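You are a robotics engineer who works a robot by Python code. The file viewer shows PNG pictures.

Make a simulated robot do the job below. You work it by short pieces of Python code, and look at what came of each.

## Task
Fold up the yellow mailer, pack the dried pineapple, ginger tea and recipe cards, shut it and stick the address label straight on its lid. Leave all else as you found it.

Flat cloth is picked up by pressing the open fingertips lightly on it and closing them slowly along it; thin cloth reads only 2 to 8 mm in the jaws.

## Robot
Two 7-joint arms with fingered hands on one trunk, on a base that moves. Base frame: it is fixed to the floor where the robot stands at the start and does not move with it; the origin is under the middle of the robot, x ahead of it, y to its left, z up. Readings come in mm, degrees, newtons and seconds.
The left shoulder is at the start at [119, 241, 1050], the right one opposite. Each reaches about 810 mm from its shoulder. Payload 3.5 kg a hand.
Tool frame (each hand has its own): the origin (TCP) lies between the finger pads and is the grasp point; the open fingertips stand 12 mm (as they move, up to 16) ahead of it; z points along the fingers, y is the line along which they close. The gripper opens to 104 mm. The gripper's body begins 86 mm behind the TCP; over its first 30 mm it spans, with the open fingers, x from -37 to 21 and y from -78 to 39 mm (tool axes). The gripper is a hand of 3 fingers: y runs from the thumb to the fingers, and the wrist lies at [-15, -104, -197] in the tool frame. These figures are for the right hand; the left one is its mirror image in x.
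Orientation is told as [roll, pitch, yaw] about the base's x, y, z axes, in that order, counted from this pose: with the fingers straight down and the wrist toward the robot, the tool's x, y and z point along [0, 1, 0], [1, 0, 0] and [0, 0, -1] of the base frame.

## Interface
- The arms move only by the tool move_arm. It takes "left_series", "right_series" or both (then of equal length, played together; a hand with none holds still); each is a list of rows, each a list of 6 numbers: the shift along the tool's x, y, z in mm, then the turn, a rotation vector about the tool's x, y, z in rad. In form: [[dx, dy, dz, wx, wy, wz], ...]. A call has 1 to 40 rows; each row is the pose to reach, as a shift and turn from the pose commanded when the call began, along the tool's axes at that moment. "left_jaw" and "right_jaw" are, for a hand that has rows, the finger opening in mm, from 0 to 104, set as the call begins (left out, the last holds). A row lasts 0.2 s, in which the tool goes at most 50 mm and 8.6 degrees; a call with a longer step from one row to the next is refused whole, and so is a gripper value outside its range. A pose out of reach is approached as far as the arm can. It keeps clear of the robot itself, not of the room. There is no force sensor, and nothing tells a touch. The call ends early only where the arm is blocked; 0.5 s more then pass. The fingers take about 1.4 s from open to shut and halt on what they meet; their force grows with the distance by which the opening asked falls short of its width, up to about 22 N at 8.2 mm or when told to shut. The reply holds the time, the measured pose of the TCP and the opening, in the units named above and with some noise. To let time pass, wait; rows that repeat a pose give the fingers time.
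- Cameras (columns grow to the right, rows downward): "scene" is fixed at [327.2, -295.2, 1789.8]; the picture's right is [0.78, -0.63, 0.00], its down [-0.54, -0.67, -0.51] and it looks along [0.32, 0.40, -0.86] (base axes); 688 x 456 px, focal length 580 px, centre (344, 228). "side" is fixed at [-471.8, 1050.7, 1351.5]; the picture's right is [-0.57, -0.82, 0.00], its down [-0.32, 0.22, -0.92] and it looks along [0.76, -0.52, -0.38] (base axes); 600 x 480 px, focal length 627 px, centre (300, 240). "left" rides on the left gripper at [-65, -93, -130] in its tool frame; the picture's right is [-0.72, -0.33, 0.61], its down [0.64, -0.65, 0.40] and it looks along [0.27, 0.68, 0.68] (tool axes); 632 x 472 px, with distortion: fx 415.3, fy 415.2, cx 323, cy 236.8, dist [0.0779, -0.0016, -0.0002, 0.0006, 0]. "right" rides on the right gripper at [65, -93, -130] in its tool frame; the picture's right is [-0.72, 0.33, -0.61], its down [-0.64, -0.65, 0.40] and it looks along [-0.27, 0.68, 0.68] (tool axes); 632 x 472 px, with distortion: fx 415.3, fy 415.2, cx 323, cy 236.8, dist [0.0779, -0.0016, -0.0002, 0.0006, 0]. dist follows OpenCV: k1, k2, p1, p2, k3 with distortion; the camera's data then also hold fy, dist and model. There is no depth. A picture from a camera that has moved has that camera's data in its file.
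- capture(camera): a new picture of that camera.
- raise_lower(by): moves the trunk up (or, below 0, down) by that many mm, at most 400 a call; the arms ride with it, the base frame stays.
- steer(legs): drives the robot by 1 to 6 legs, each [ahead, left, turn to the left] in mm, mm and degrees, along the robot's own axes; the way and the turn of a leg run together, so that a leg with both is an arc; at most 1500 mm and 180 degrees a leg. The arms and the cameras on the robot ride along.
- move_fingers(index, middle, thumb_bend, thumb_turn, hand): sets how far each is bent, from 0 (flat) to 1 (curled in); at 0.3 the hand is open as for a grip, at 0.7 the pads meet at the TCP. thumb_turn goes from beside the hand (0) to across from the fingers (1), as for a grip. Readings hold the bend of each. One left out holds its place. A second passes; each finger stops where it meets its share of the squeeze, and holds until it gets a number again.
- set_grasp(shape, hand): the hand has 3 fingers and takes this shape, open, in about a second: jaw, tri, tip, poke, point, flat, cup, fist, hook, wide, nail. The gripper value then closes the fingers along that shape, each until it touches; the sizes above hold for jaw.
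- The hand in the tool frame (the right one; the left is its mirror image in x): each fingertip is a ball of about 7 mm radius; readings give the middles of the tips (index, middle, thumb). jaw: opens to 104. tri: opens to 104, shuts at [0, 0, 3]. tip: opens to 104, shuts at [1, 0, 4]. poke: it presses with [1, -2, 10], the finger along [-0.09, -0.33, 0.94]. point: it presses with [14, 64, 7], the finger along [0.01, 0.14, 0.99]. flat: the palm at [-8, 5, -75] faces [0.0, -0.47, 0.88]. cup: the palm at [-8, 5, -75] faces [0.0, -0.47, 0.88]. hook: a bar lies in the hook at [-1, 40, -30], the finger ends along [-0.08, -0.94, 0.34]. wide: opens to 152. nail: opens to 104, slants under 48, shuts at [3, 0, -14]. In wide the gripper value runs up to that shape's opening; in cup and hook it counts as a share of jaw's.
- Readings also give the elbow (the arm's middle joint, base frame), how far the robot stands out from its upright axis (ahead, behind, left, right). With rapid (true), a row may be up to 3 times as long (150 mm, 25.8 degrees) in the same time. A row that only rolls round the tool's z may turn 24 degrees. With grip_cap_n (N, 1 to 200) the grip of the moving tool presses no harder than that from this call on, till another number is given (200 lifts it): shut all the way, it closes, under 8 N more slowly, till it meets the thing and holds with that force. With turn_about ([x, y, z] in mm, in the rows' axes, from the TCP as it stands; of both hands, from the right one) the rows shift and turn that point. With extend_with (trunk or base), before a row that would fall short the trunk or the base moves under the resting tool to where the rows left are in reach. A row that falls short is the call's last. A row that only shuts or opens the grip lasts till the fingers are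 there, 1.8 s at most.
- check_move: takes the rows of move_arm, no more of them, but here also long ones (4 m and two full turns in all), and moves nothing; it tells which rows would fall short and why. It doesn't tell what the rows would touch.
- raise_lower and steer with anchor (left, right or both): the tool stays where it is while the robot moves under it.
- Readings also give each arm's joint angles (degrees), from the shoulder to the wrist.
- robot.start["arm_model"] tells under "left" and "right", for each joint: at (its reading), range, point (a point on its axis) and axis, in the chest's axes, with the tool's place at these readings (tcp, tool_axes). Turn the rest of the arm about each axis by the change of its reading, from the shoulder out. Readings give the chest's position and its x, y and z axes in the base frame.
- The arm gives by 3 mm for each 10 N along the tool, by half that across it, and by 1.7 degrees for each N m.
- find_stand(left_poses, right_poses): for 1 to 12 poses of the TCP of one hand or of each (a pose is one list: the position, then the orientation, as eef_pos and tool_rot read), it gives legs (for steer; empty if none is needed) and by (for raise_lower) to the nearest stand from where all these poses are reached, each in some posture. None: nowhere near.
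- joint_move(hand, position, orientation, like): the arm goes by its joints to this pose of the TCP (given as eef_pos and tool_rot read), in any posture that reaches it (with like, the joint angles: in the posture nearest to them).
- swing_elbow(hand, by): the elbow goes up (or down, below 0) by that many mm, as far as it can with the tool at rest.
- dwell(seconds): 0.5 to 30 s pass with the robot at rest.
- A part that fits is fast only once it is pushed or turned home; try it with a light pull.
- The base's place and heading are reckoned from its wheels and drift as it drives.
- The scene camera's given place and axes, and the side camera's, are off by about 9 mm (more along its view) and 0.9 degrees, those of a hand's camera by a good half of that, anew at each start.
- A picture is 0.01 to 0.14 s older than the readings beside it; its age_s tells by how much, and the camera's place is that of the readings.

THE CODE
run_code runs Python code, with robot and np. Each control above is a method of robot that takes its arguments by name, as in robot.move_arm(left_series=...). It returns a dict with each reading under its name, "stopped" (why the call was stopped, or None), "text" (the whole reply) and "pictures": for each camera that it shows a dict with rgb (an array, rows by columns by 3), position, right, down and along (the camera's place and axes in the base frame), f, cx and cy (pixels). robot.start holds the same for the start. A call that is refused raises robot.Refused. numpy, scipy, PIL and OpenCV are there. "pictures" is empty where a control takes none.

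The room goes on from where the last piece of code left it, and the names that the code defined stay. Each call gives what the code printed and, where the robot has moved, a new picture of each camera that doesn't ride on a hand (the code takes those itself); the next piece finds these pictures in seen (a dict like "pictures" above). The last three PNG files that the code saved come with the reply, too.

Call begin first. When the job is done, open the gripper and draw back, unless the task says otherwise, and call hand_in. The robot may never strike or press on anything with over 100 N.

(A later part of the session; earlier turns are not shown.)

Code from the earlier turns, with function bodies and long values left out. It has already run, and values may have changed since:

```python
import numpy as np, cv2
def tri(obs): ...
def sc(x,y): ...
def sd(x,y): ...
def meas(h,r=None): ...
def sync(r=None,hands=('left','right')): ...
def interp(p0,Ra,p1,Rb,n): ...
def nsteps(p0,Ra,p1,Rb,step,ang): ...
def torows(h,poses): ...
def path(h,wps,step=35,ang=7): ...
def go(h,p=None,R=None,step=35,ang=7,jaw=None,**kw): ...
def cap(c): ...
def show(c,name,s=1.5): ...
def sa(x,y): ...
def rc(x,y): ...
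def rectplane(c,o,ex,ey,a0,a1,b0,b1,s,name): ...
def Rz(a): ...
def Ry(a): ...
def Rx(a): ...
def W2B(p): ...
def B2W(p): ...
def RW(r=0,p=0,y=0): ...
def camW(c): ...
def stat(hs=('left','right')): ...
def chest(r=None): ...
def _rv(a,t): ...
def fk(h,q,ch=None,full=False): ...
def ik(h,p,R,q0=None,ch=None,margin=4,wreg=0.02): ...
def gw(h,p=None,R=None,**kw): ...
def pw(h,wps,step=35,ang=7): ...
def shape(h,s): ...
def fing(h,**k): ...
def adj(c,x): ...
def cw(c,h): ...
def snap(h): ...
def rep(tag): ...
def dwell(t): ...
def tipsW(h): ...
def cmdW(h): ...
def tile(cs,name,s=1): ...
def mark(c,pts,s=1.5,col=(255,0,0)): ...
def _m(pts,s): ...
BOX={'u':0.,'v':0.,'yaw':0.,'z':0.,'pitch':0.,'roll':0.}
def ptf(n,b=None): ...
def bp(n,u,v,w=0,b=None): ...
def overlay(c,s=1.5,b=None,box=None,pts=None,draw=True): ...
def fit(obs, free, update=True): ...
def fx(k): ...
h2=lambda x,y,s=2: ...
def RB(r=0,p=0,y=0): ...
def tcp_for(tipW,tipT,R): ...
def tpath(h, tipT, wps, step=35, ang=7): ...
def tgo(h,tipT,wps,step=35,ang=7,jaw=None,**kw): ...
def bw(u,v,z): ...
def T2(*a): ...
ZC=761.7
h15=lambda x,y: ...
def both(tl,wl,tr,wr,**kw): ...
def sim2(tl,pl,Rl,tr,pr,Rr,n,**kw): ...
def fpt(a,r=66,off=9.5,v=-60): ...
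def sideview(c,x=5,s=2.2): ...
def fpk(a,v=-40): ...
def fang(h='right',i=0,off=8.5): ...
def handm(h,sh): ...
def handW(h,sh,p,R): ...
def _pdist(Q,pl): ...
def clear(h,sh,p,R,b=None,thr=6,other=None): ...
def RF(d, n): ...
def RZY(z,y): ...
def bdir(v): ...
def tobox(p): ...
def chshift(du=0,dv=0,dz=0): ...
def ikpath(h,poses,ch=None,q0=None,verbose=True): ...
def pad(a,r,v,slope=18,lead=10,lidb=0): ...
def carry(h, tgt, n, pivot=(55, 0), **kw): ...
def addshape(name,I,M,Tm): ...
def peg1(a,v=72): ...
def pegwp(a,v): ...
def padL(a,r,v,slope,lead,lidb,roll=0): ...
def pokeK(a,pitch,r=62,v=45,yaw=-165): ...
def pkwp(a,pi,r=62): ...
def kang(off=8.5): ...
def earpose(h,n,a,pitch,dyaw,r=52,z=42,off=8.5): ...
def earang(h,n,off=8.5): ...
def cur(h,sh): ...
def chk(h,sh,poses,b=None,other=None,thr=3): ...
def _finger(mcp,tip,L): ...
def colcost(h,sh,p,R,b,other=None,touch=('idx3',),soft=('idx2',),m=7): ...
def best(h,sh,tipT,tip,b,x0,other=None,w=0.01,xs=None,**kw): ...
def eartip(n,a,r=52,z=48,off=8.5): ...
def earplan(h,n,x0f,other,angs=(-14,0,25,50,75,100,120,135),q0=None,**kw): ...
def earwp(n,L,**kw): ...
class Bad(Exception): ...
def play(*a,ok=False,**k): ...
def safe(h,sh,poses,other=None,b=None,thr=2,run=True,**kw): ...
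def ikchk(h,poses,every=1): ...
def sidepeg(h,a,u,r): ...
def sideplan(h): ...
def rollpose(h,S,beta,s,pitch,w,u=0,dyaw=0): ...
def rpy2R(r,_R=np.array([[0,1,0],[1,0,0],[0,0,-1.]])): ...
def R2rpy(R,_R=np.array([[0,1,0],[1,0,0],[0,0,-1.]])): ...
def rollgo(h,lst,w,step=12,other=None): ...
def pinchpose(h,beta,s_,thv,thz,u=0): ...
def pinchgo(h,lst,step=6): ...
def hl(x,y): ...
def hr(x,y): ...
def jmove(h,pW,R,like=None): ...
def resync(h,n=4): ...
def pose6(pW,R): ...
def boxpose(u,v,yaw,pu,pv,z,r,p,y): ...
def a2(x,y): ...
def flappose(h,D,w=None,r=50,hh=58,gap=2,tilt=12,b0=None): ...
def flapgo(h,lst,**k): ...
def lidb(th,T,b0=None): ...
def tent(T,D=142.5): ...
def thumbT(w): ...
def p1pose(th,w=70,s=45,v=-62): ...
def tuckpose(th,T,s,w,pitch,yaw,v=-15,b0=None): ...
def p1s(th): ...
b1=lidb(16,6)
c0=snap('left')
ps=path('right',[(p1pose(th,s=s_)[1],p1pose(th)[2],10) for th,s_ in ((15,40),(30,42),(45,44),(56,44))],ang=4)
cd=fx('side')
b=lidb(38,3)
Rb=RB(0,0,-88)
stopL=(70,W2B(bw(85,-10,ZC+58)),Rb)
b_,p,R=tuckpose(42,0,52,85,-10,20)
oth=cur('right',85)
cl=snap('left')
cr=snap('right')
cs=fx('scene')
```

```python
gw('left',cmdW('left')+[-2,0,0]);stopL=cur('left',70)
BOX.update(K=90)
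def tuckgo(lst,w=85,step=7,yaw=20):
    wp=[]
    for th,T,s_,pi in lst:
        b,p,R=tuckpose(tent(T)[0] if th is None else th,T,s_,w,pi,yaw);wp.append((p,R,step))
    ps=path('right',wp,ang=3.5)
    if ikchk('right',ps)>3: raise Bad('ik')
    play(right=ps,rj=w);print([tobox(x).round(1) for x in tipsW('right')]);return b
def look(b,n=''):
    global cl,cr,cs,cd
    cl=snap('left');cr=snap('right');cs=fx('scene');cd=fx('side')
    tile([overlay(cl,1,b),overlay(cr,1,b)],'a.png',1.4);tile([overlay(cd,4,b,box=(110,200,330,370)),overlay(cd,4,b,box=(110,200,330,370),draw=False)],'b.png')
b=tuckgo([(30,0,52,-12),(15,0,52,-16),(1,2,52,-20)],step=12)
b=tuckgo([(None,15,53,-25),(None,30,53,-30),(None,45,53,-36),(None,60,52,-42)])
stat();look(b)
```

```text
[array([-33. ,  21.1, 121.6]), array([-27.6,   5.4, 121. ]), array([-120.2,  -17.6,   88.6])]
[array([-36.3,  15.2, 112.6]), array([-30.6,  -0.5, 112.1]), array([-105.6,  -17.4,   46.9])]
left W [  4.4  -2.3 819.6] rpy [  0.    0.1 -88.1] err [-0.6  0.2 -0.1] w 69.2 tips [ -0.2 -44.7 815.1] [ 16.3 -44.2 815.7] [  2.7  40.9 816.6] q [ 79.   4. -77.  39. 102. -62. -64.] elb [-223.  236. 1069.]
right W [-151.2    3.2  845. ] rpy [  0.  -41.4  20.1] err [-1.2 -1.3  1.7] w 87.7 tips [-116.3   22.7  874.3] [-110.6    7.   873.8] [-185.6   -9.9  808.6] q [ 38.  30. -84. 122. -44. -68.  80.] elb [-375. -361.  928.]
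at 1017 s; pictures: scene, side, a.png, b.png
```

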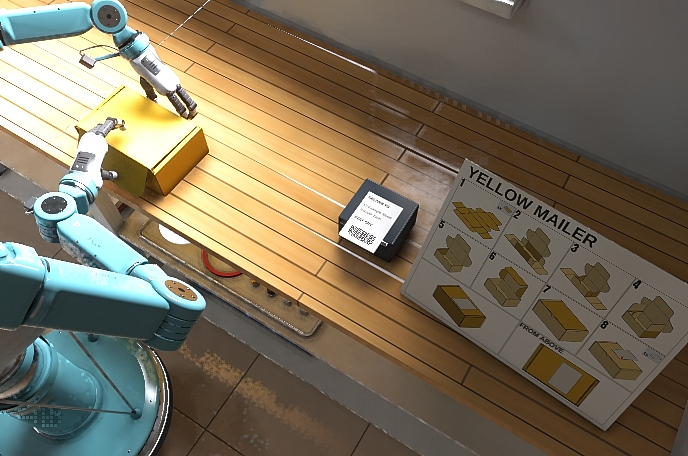

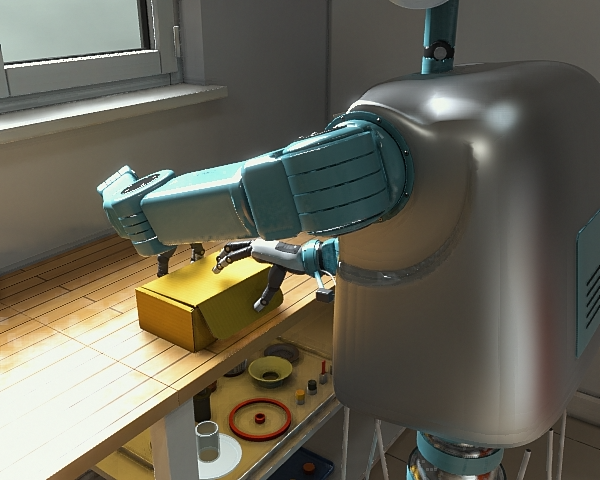

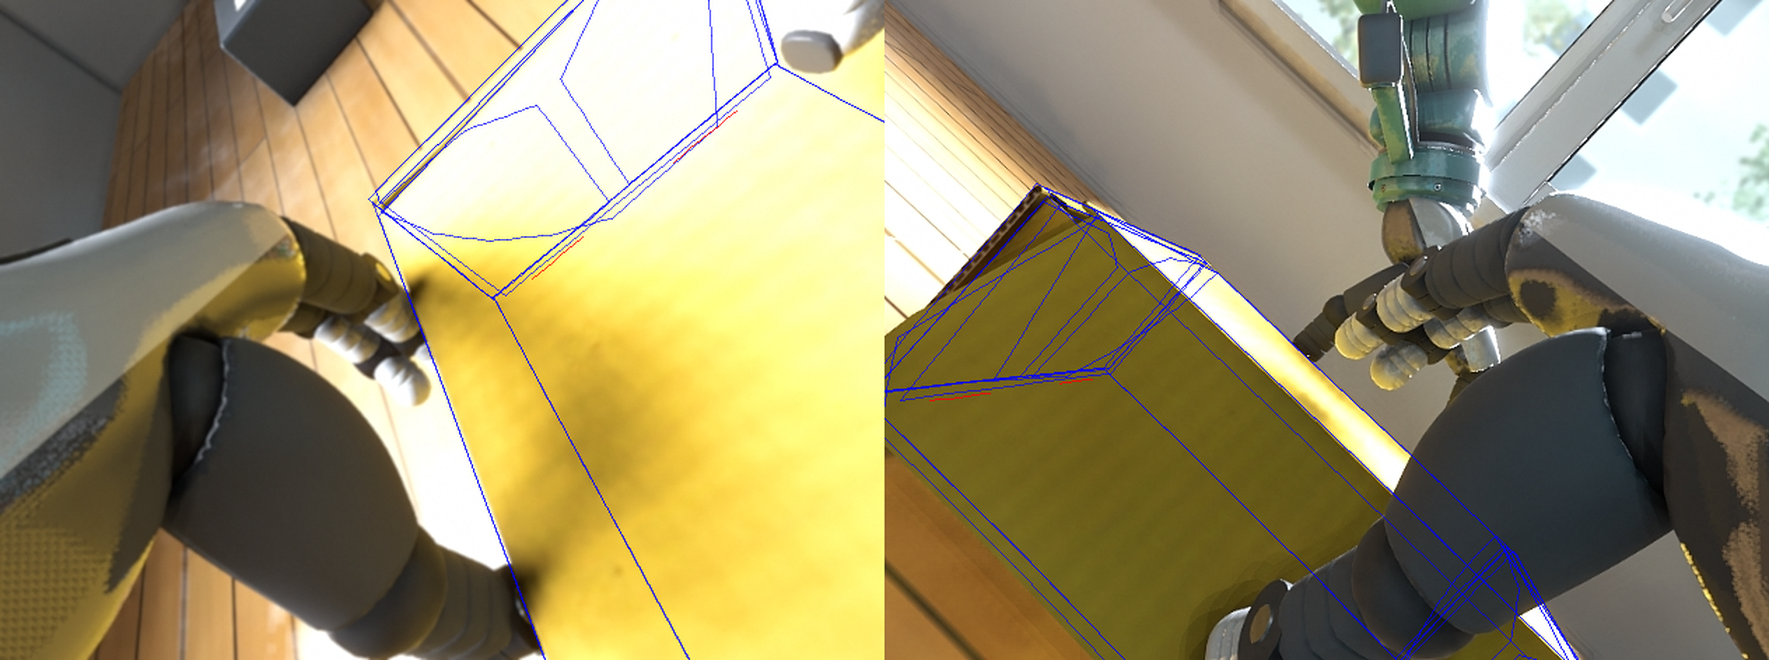

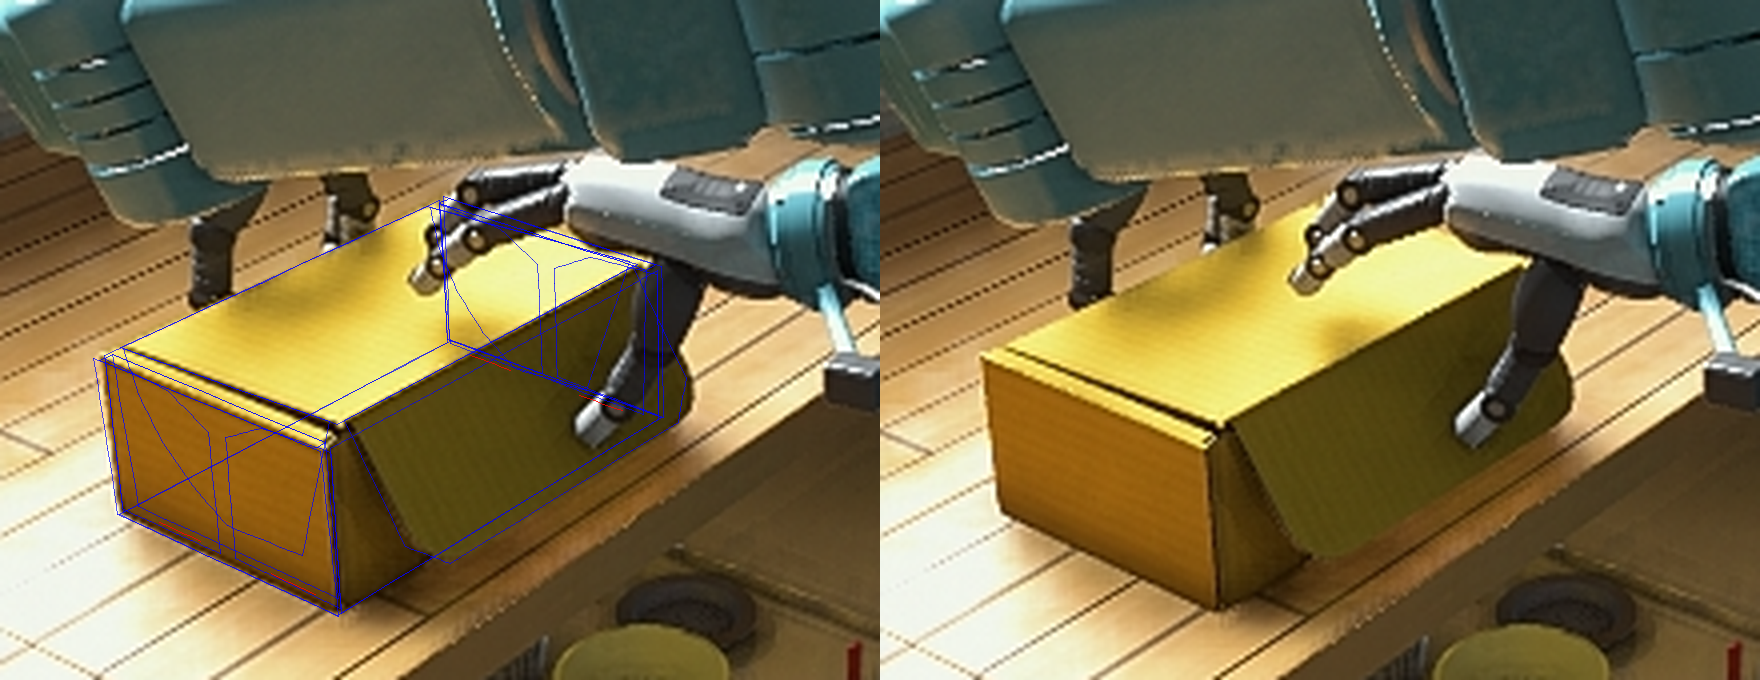

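```python
b=tuckgo([(None,72,52,-46),(None,82,52,-48),(None,88,52,-48)],step=5)
stat();look(b)
```

```text
[array([-27.6,  14. , 128.7]), array([-21.8,  -1.6, 128.1]), array([-93.5, -14.5,  56.1])]
left W [  6.7  -1.7 820.9] rpy [ -0.1   0.1 -87.7] err [1.7 0.8 1.2] w 70.2 tips [  3.4 -44.7 817. ] [ 18.9 -43.6 817. ] [  6.   41.3 818.1] q [ 79.   3. -77.  38. 102. -62. -64.] elb [-222.  238. 1068.]
right W [-139.6    3.   857.4] rpy [  0.4 -46.9  20.1] err [-3.7 -0.2 -0.5] w 83.9 tips [-107.6   21.5  890.4] [-101.8    5.9  889.8] [-173.5   -7.   817.8] q [ 38.  31. -83. 120. -50. -65.  85.] elb [-380. -364.  927.]
at 1019 s; pictures: scene, side, a.png, b.png
```

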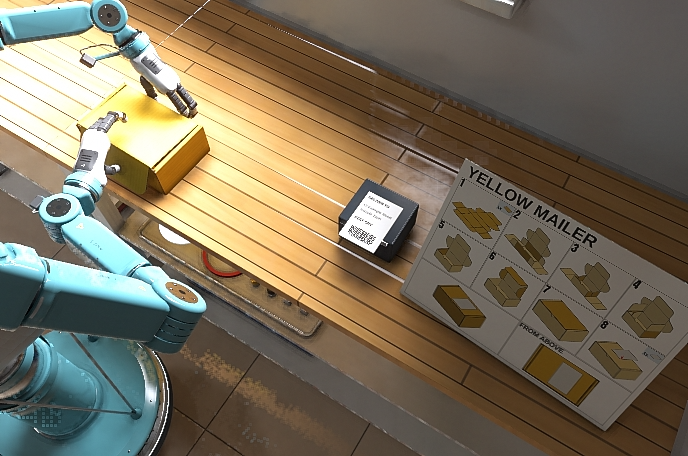

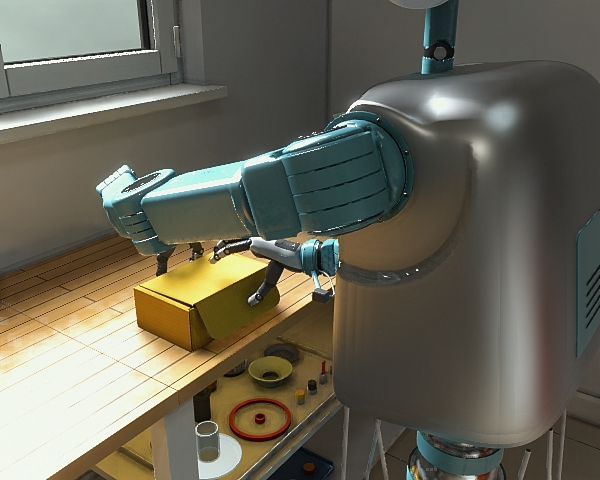

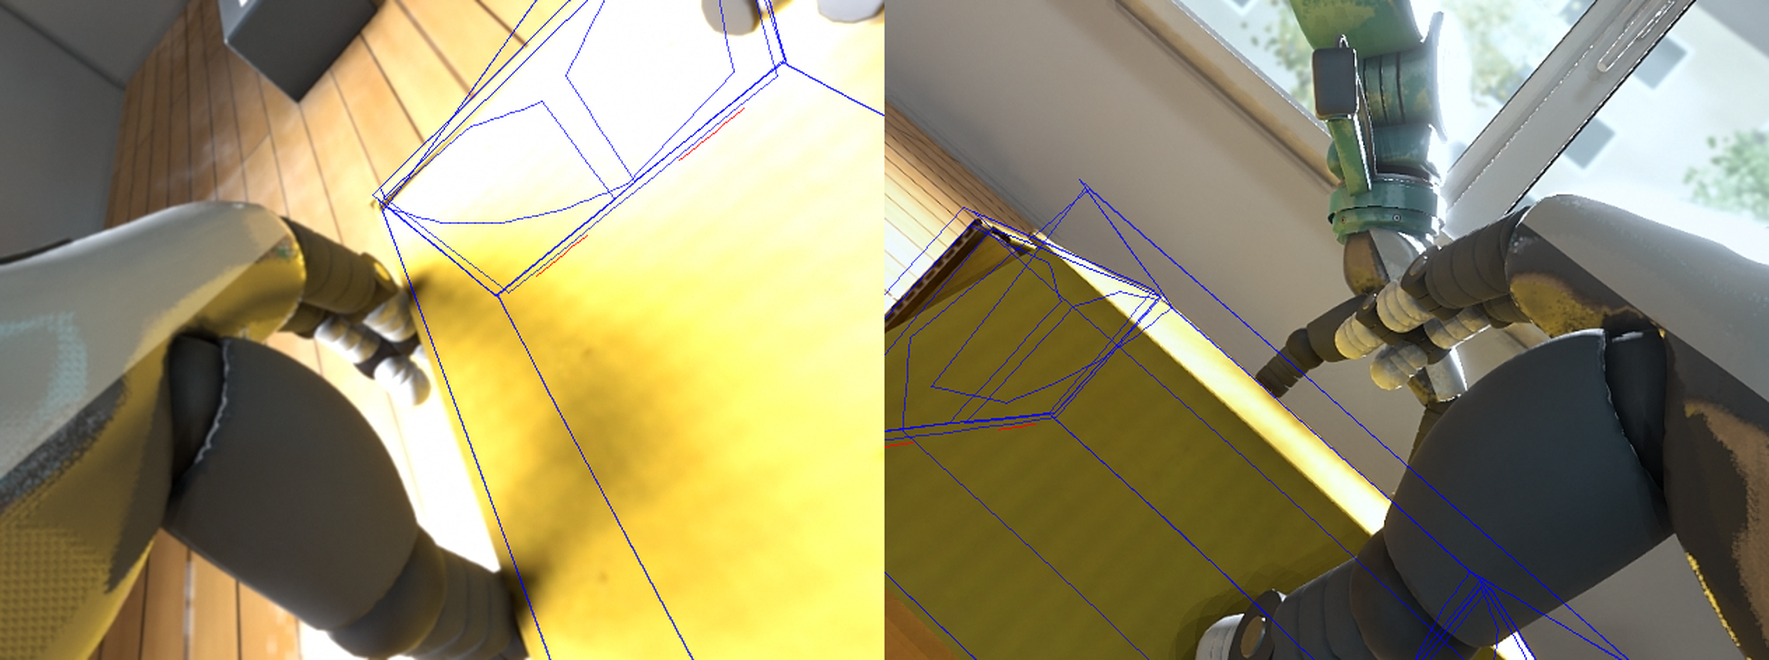

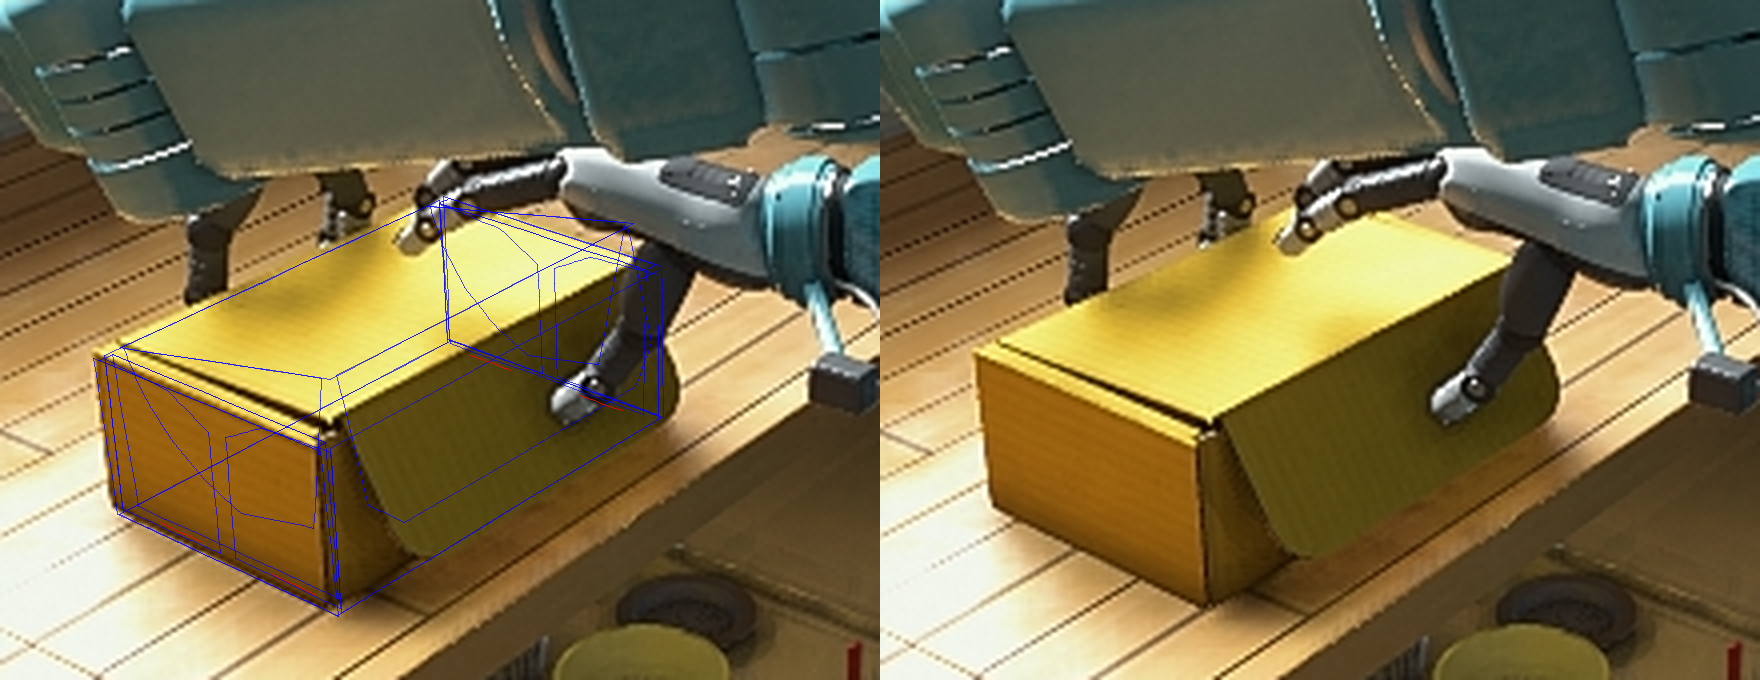

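```python
p0=cmdW('right')
play(right=pw('right',[(p0+[-9,0,-2],None,3)]));dwell(.5);stat();print([tobox(x).round(1) for x in tipsW('right')],[tobox(x).round(1) for x in tipsW('left')])
b=lidb(3,64);b['u']+=5
look(b);overlay(cs,5,b,box=(40,60,260,220)).save('c.png')
```

```text
left W [  6.5  -2.5 821.1] rpy [ -0.1   0.  -87.7] err [1.5 0.  1.4] w 75.5 tips [  2.3 -46.  816. ] [ 18.7 -44.3 817.3] [  5.3  41.5 817.4] q [ 79.   3. -77.  38. 102. -62. -64.] elb [-223.  238. 1070.]
right W [-146.5    3.   857.2] rpy [  0.2 -47.5  20.1] err [-1.5 -0.2  1.3] w 85.1 tips [-114.8   21.3  890.6] [-109.     5.7  890. ] [-173.3   -7.7  819.6] q [ 36.  31. -84. 121. -52. -65.  85.] elb [-382. -361.  925.]
[array([-34.8,  13.8, 128.9]), array([-29. ,  -1.8, 128.3]), array([-93.3, -15.2,  57.9])] [array([ 82.3, -53.5,  54.3]), array([ 98.7, -51.8,  55.6]), array([85.3, 34. , 55.7])]
at 1021 s; pictures: scene, side, a.png, b.png, c.png
```

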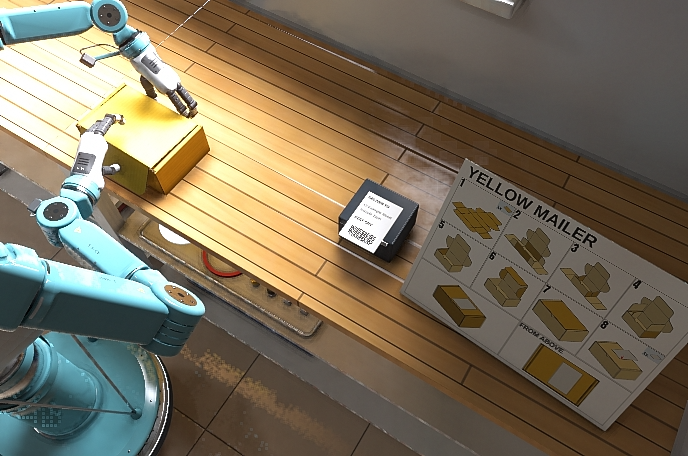

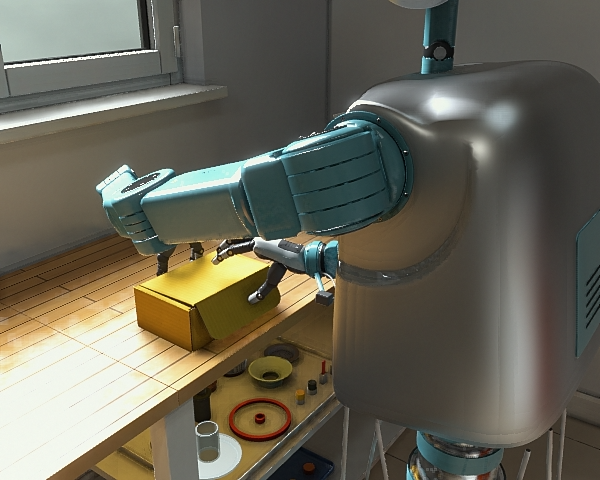

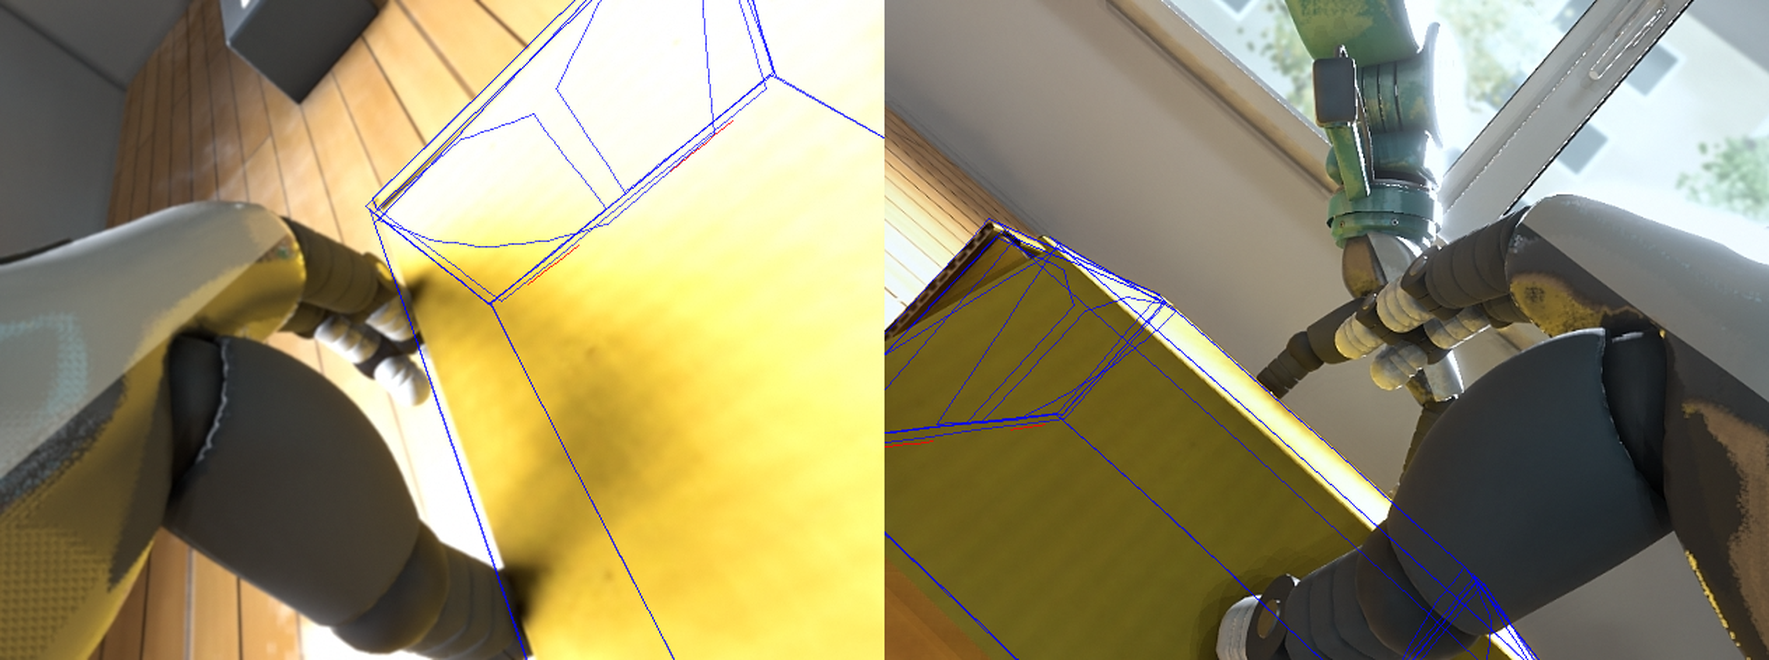

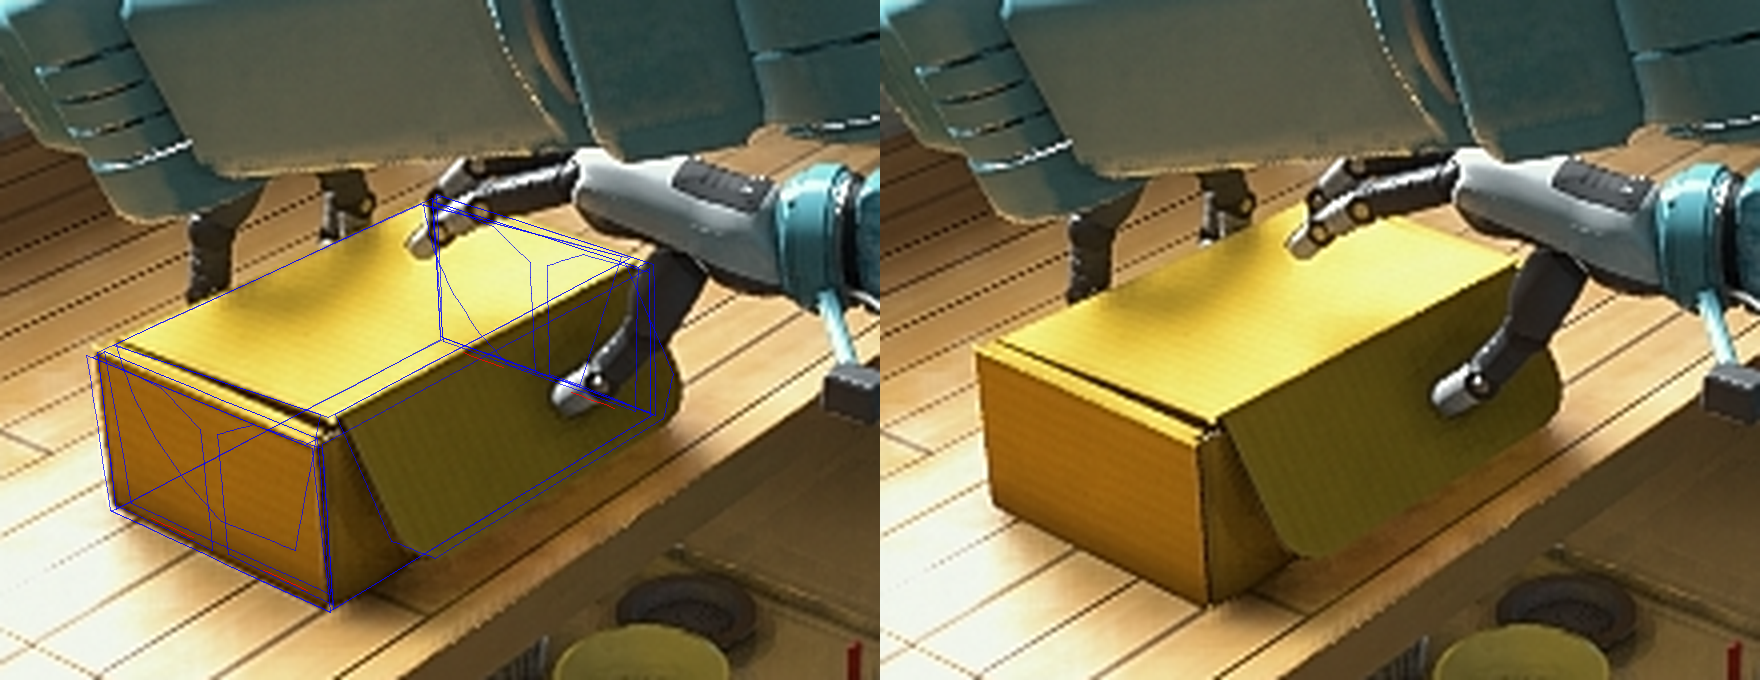

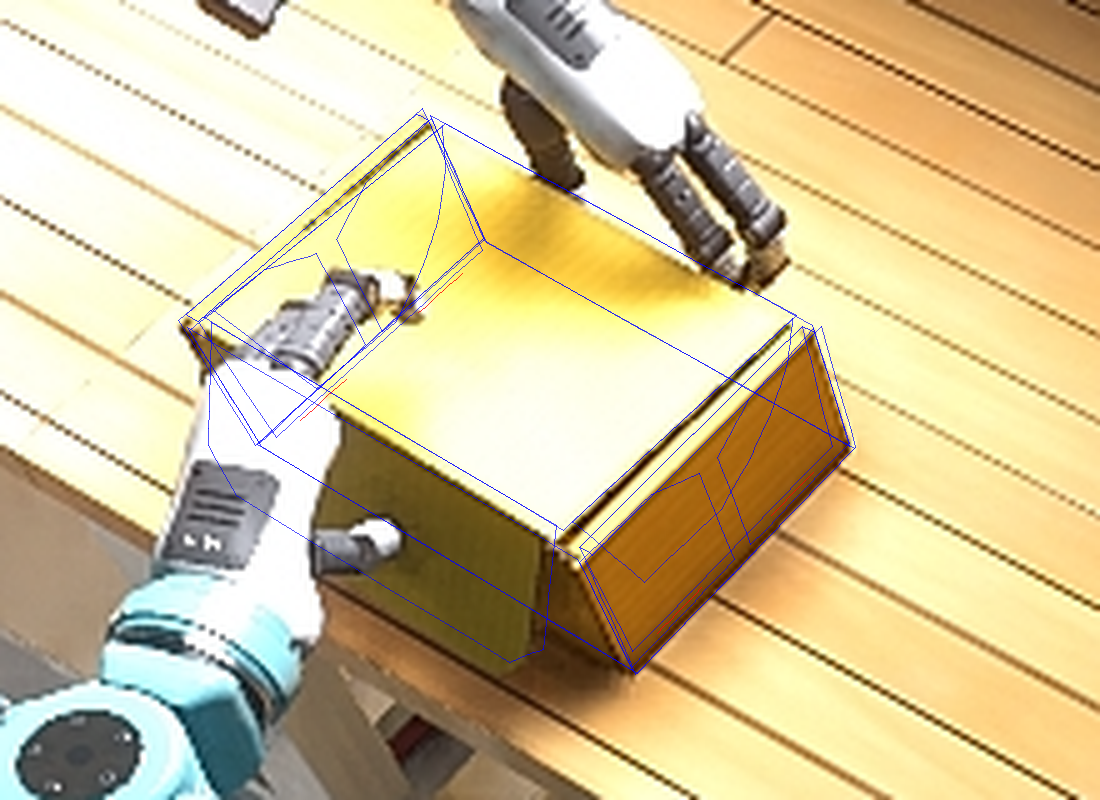

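```python
BOX.update(u=-76,K=92,F=90)
p0=cmdW('right');out=[]
for k in (1,2):
    play(right=pw('right',[(p0+np.array([5,0,8])*k+[2,0,0],None,3)]));print([tobox(x).round(1) for x in tipsW('right')]);out.append(overlay(fx('side'),4,lidb(2.5,61),box=(110,200,330,370)))
tile(out,'b.png');stat()
cl=snap('left');cr=snap('right');tile([overlay(cl,1,lidb(2.5,61)),overlay(cr,1,lidb(2.5,61))],'a.png',1.4)
```

```text
[array([-30.5,  12.7, 132.9]), array([-24.7,  -2.9, 132.3]), array([-96.2, -16.9,  58.4])]
[array([-27.5,  13.6, 141.8]), array([-21.7,  -2. , 141.3]), array([-90.2, -15.2,  68.9])]
left W [  6.6  -0.9 819.1] rpy [ -0.    0.1 -87.8] err [ 1.6  1.6 -0.6] w 69.0 tips [  3.5 -40.5 815.2] [ 19.2 -41.8 815.4] [  5.8  40.2 816.2] q [ 79.   3. -77.  39. 102. -62. -64.] elb [-223.  238. 1070.]
right W [-135.3    2.8  870.3] rpy [  0.1 -47.3  20.1] err [-2.3 -0.4 -1.6] w 85.6 tips [-103.5   21.1  903.5] [-97.7   5.5 903. ] [-166.2   -7.7  830.6] q [ 38.  31. -82. 122. -48. -65.  82.] elb [-371. -363.  927.]
at 1023 s; pictures: scene, side, b.png, a.png
```

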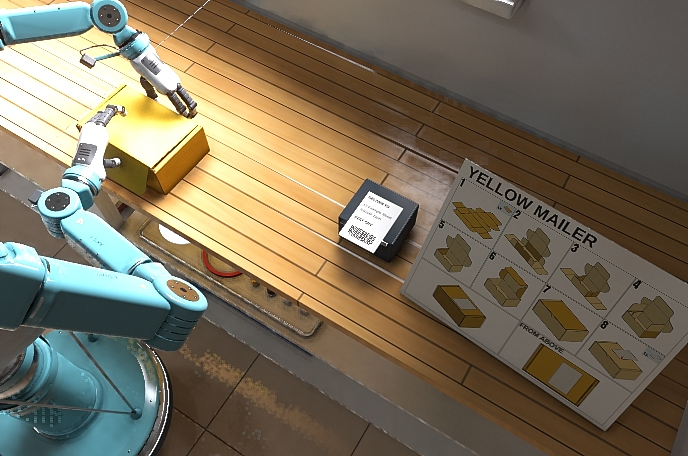

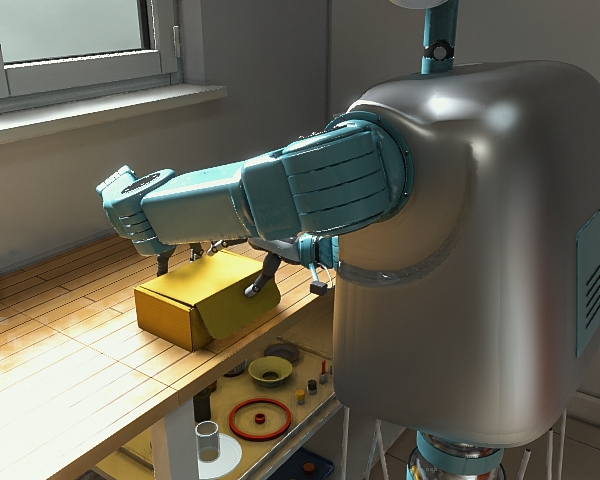

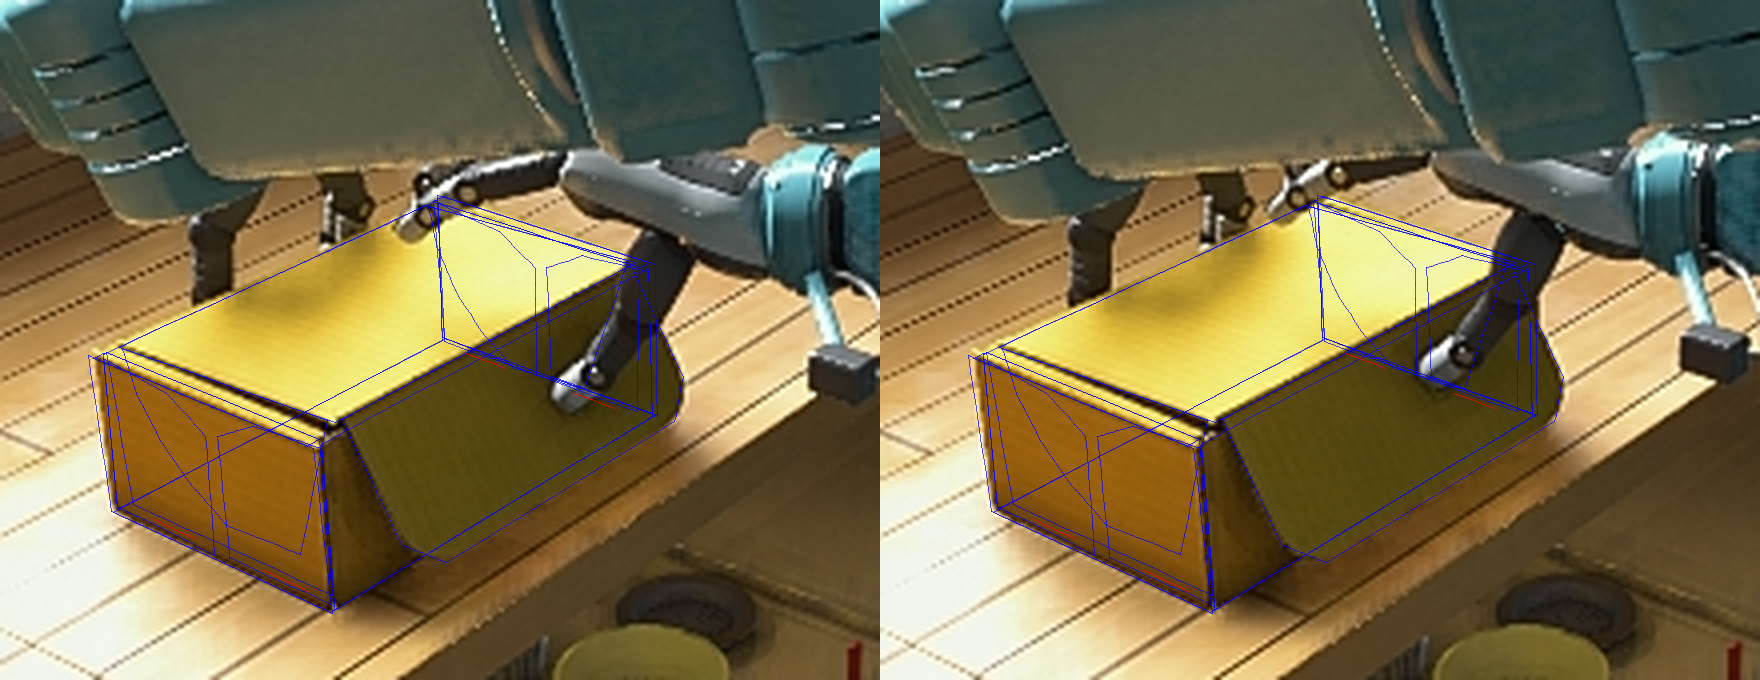

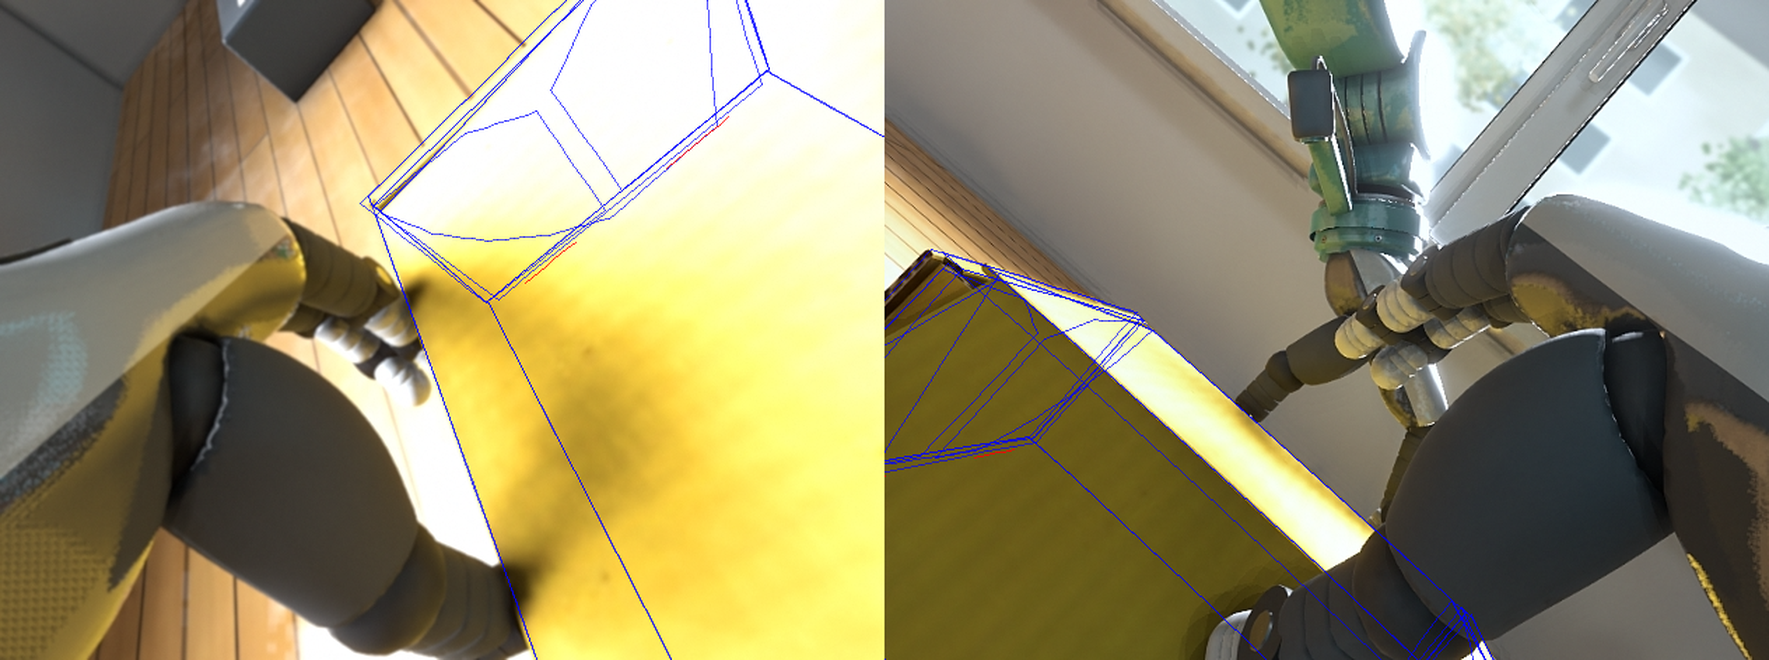

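```python
w=85
tp=tpath('right',thumbT(w),[(bw(-103,-15,ZC+80),RB(0,-40,22),6),(bw(-118,-15,ZC+115),RB(0,-30,25),8),(bw(-120,-15,ZC+160),RB(0,-20,30),10),(bw(-112,-20,ZC+200),RB(0,-12,40),12)],ang=4)
assert ikchk('right',tp)==0;play(right=tp)
b=lidb(28,24)
safe('right',85,pw('right',[(bw(-130,-40,ZC+225),RB(0,-5,65),15),(bw(-185,-55,ZC+190),RB(0,0,90),15)]),stopL,b,thr=10,rj=70)
stat();look(b);overlay(cs,5,b,box=(40,60,260,220)).save('c.png')
```

```text
left W [  5.6  -1.6 818.8] rpy [ -0.1   0.1 -88.2] err [ 0.6  0.9 -0.9] w 69.9 tips [  1.2 -42.5 814.9] [ 17.9 -42.5 815.1] [  3.5  40.4 815.4] q [ 79.   3. -77.  39. 102. -62. -64.] elb [-223.  238. 1070.]
right W [-259.4  -48.7  951.2] rpy [-0.2 -0.1 90.2] err [ 1.6 -1.2 -0.5] w 70.1 tips [-265.6   -7.   947.2] [-248.7   -7.2  947.7] [-259.4  -91.7  947.4] q [ 69.  41. -62. 135.  81. -73.  -4.] elb [-293. -414. 1054.]
at 1030 s; pictures: scene, side, a.png, b.png, c.png
```

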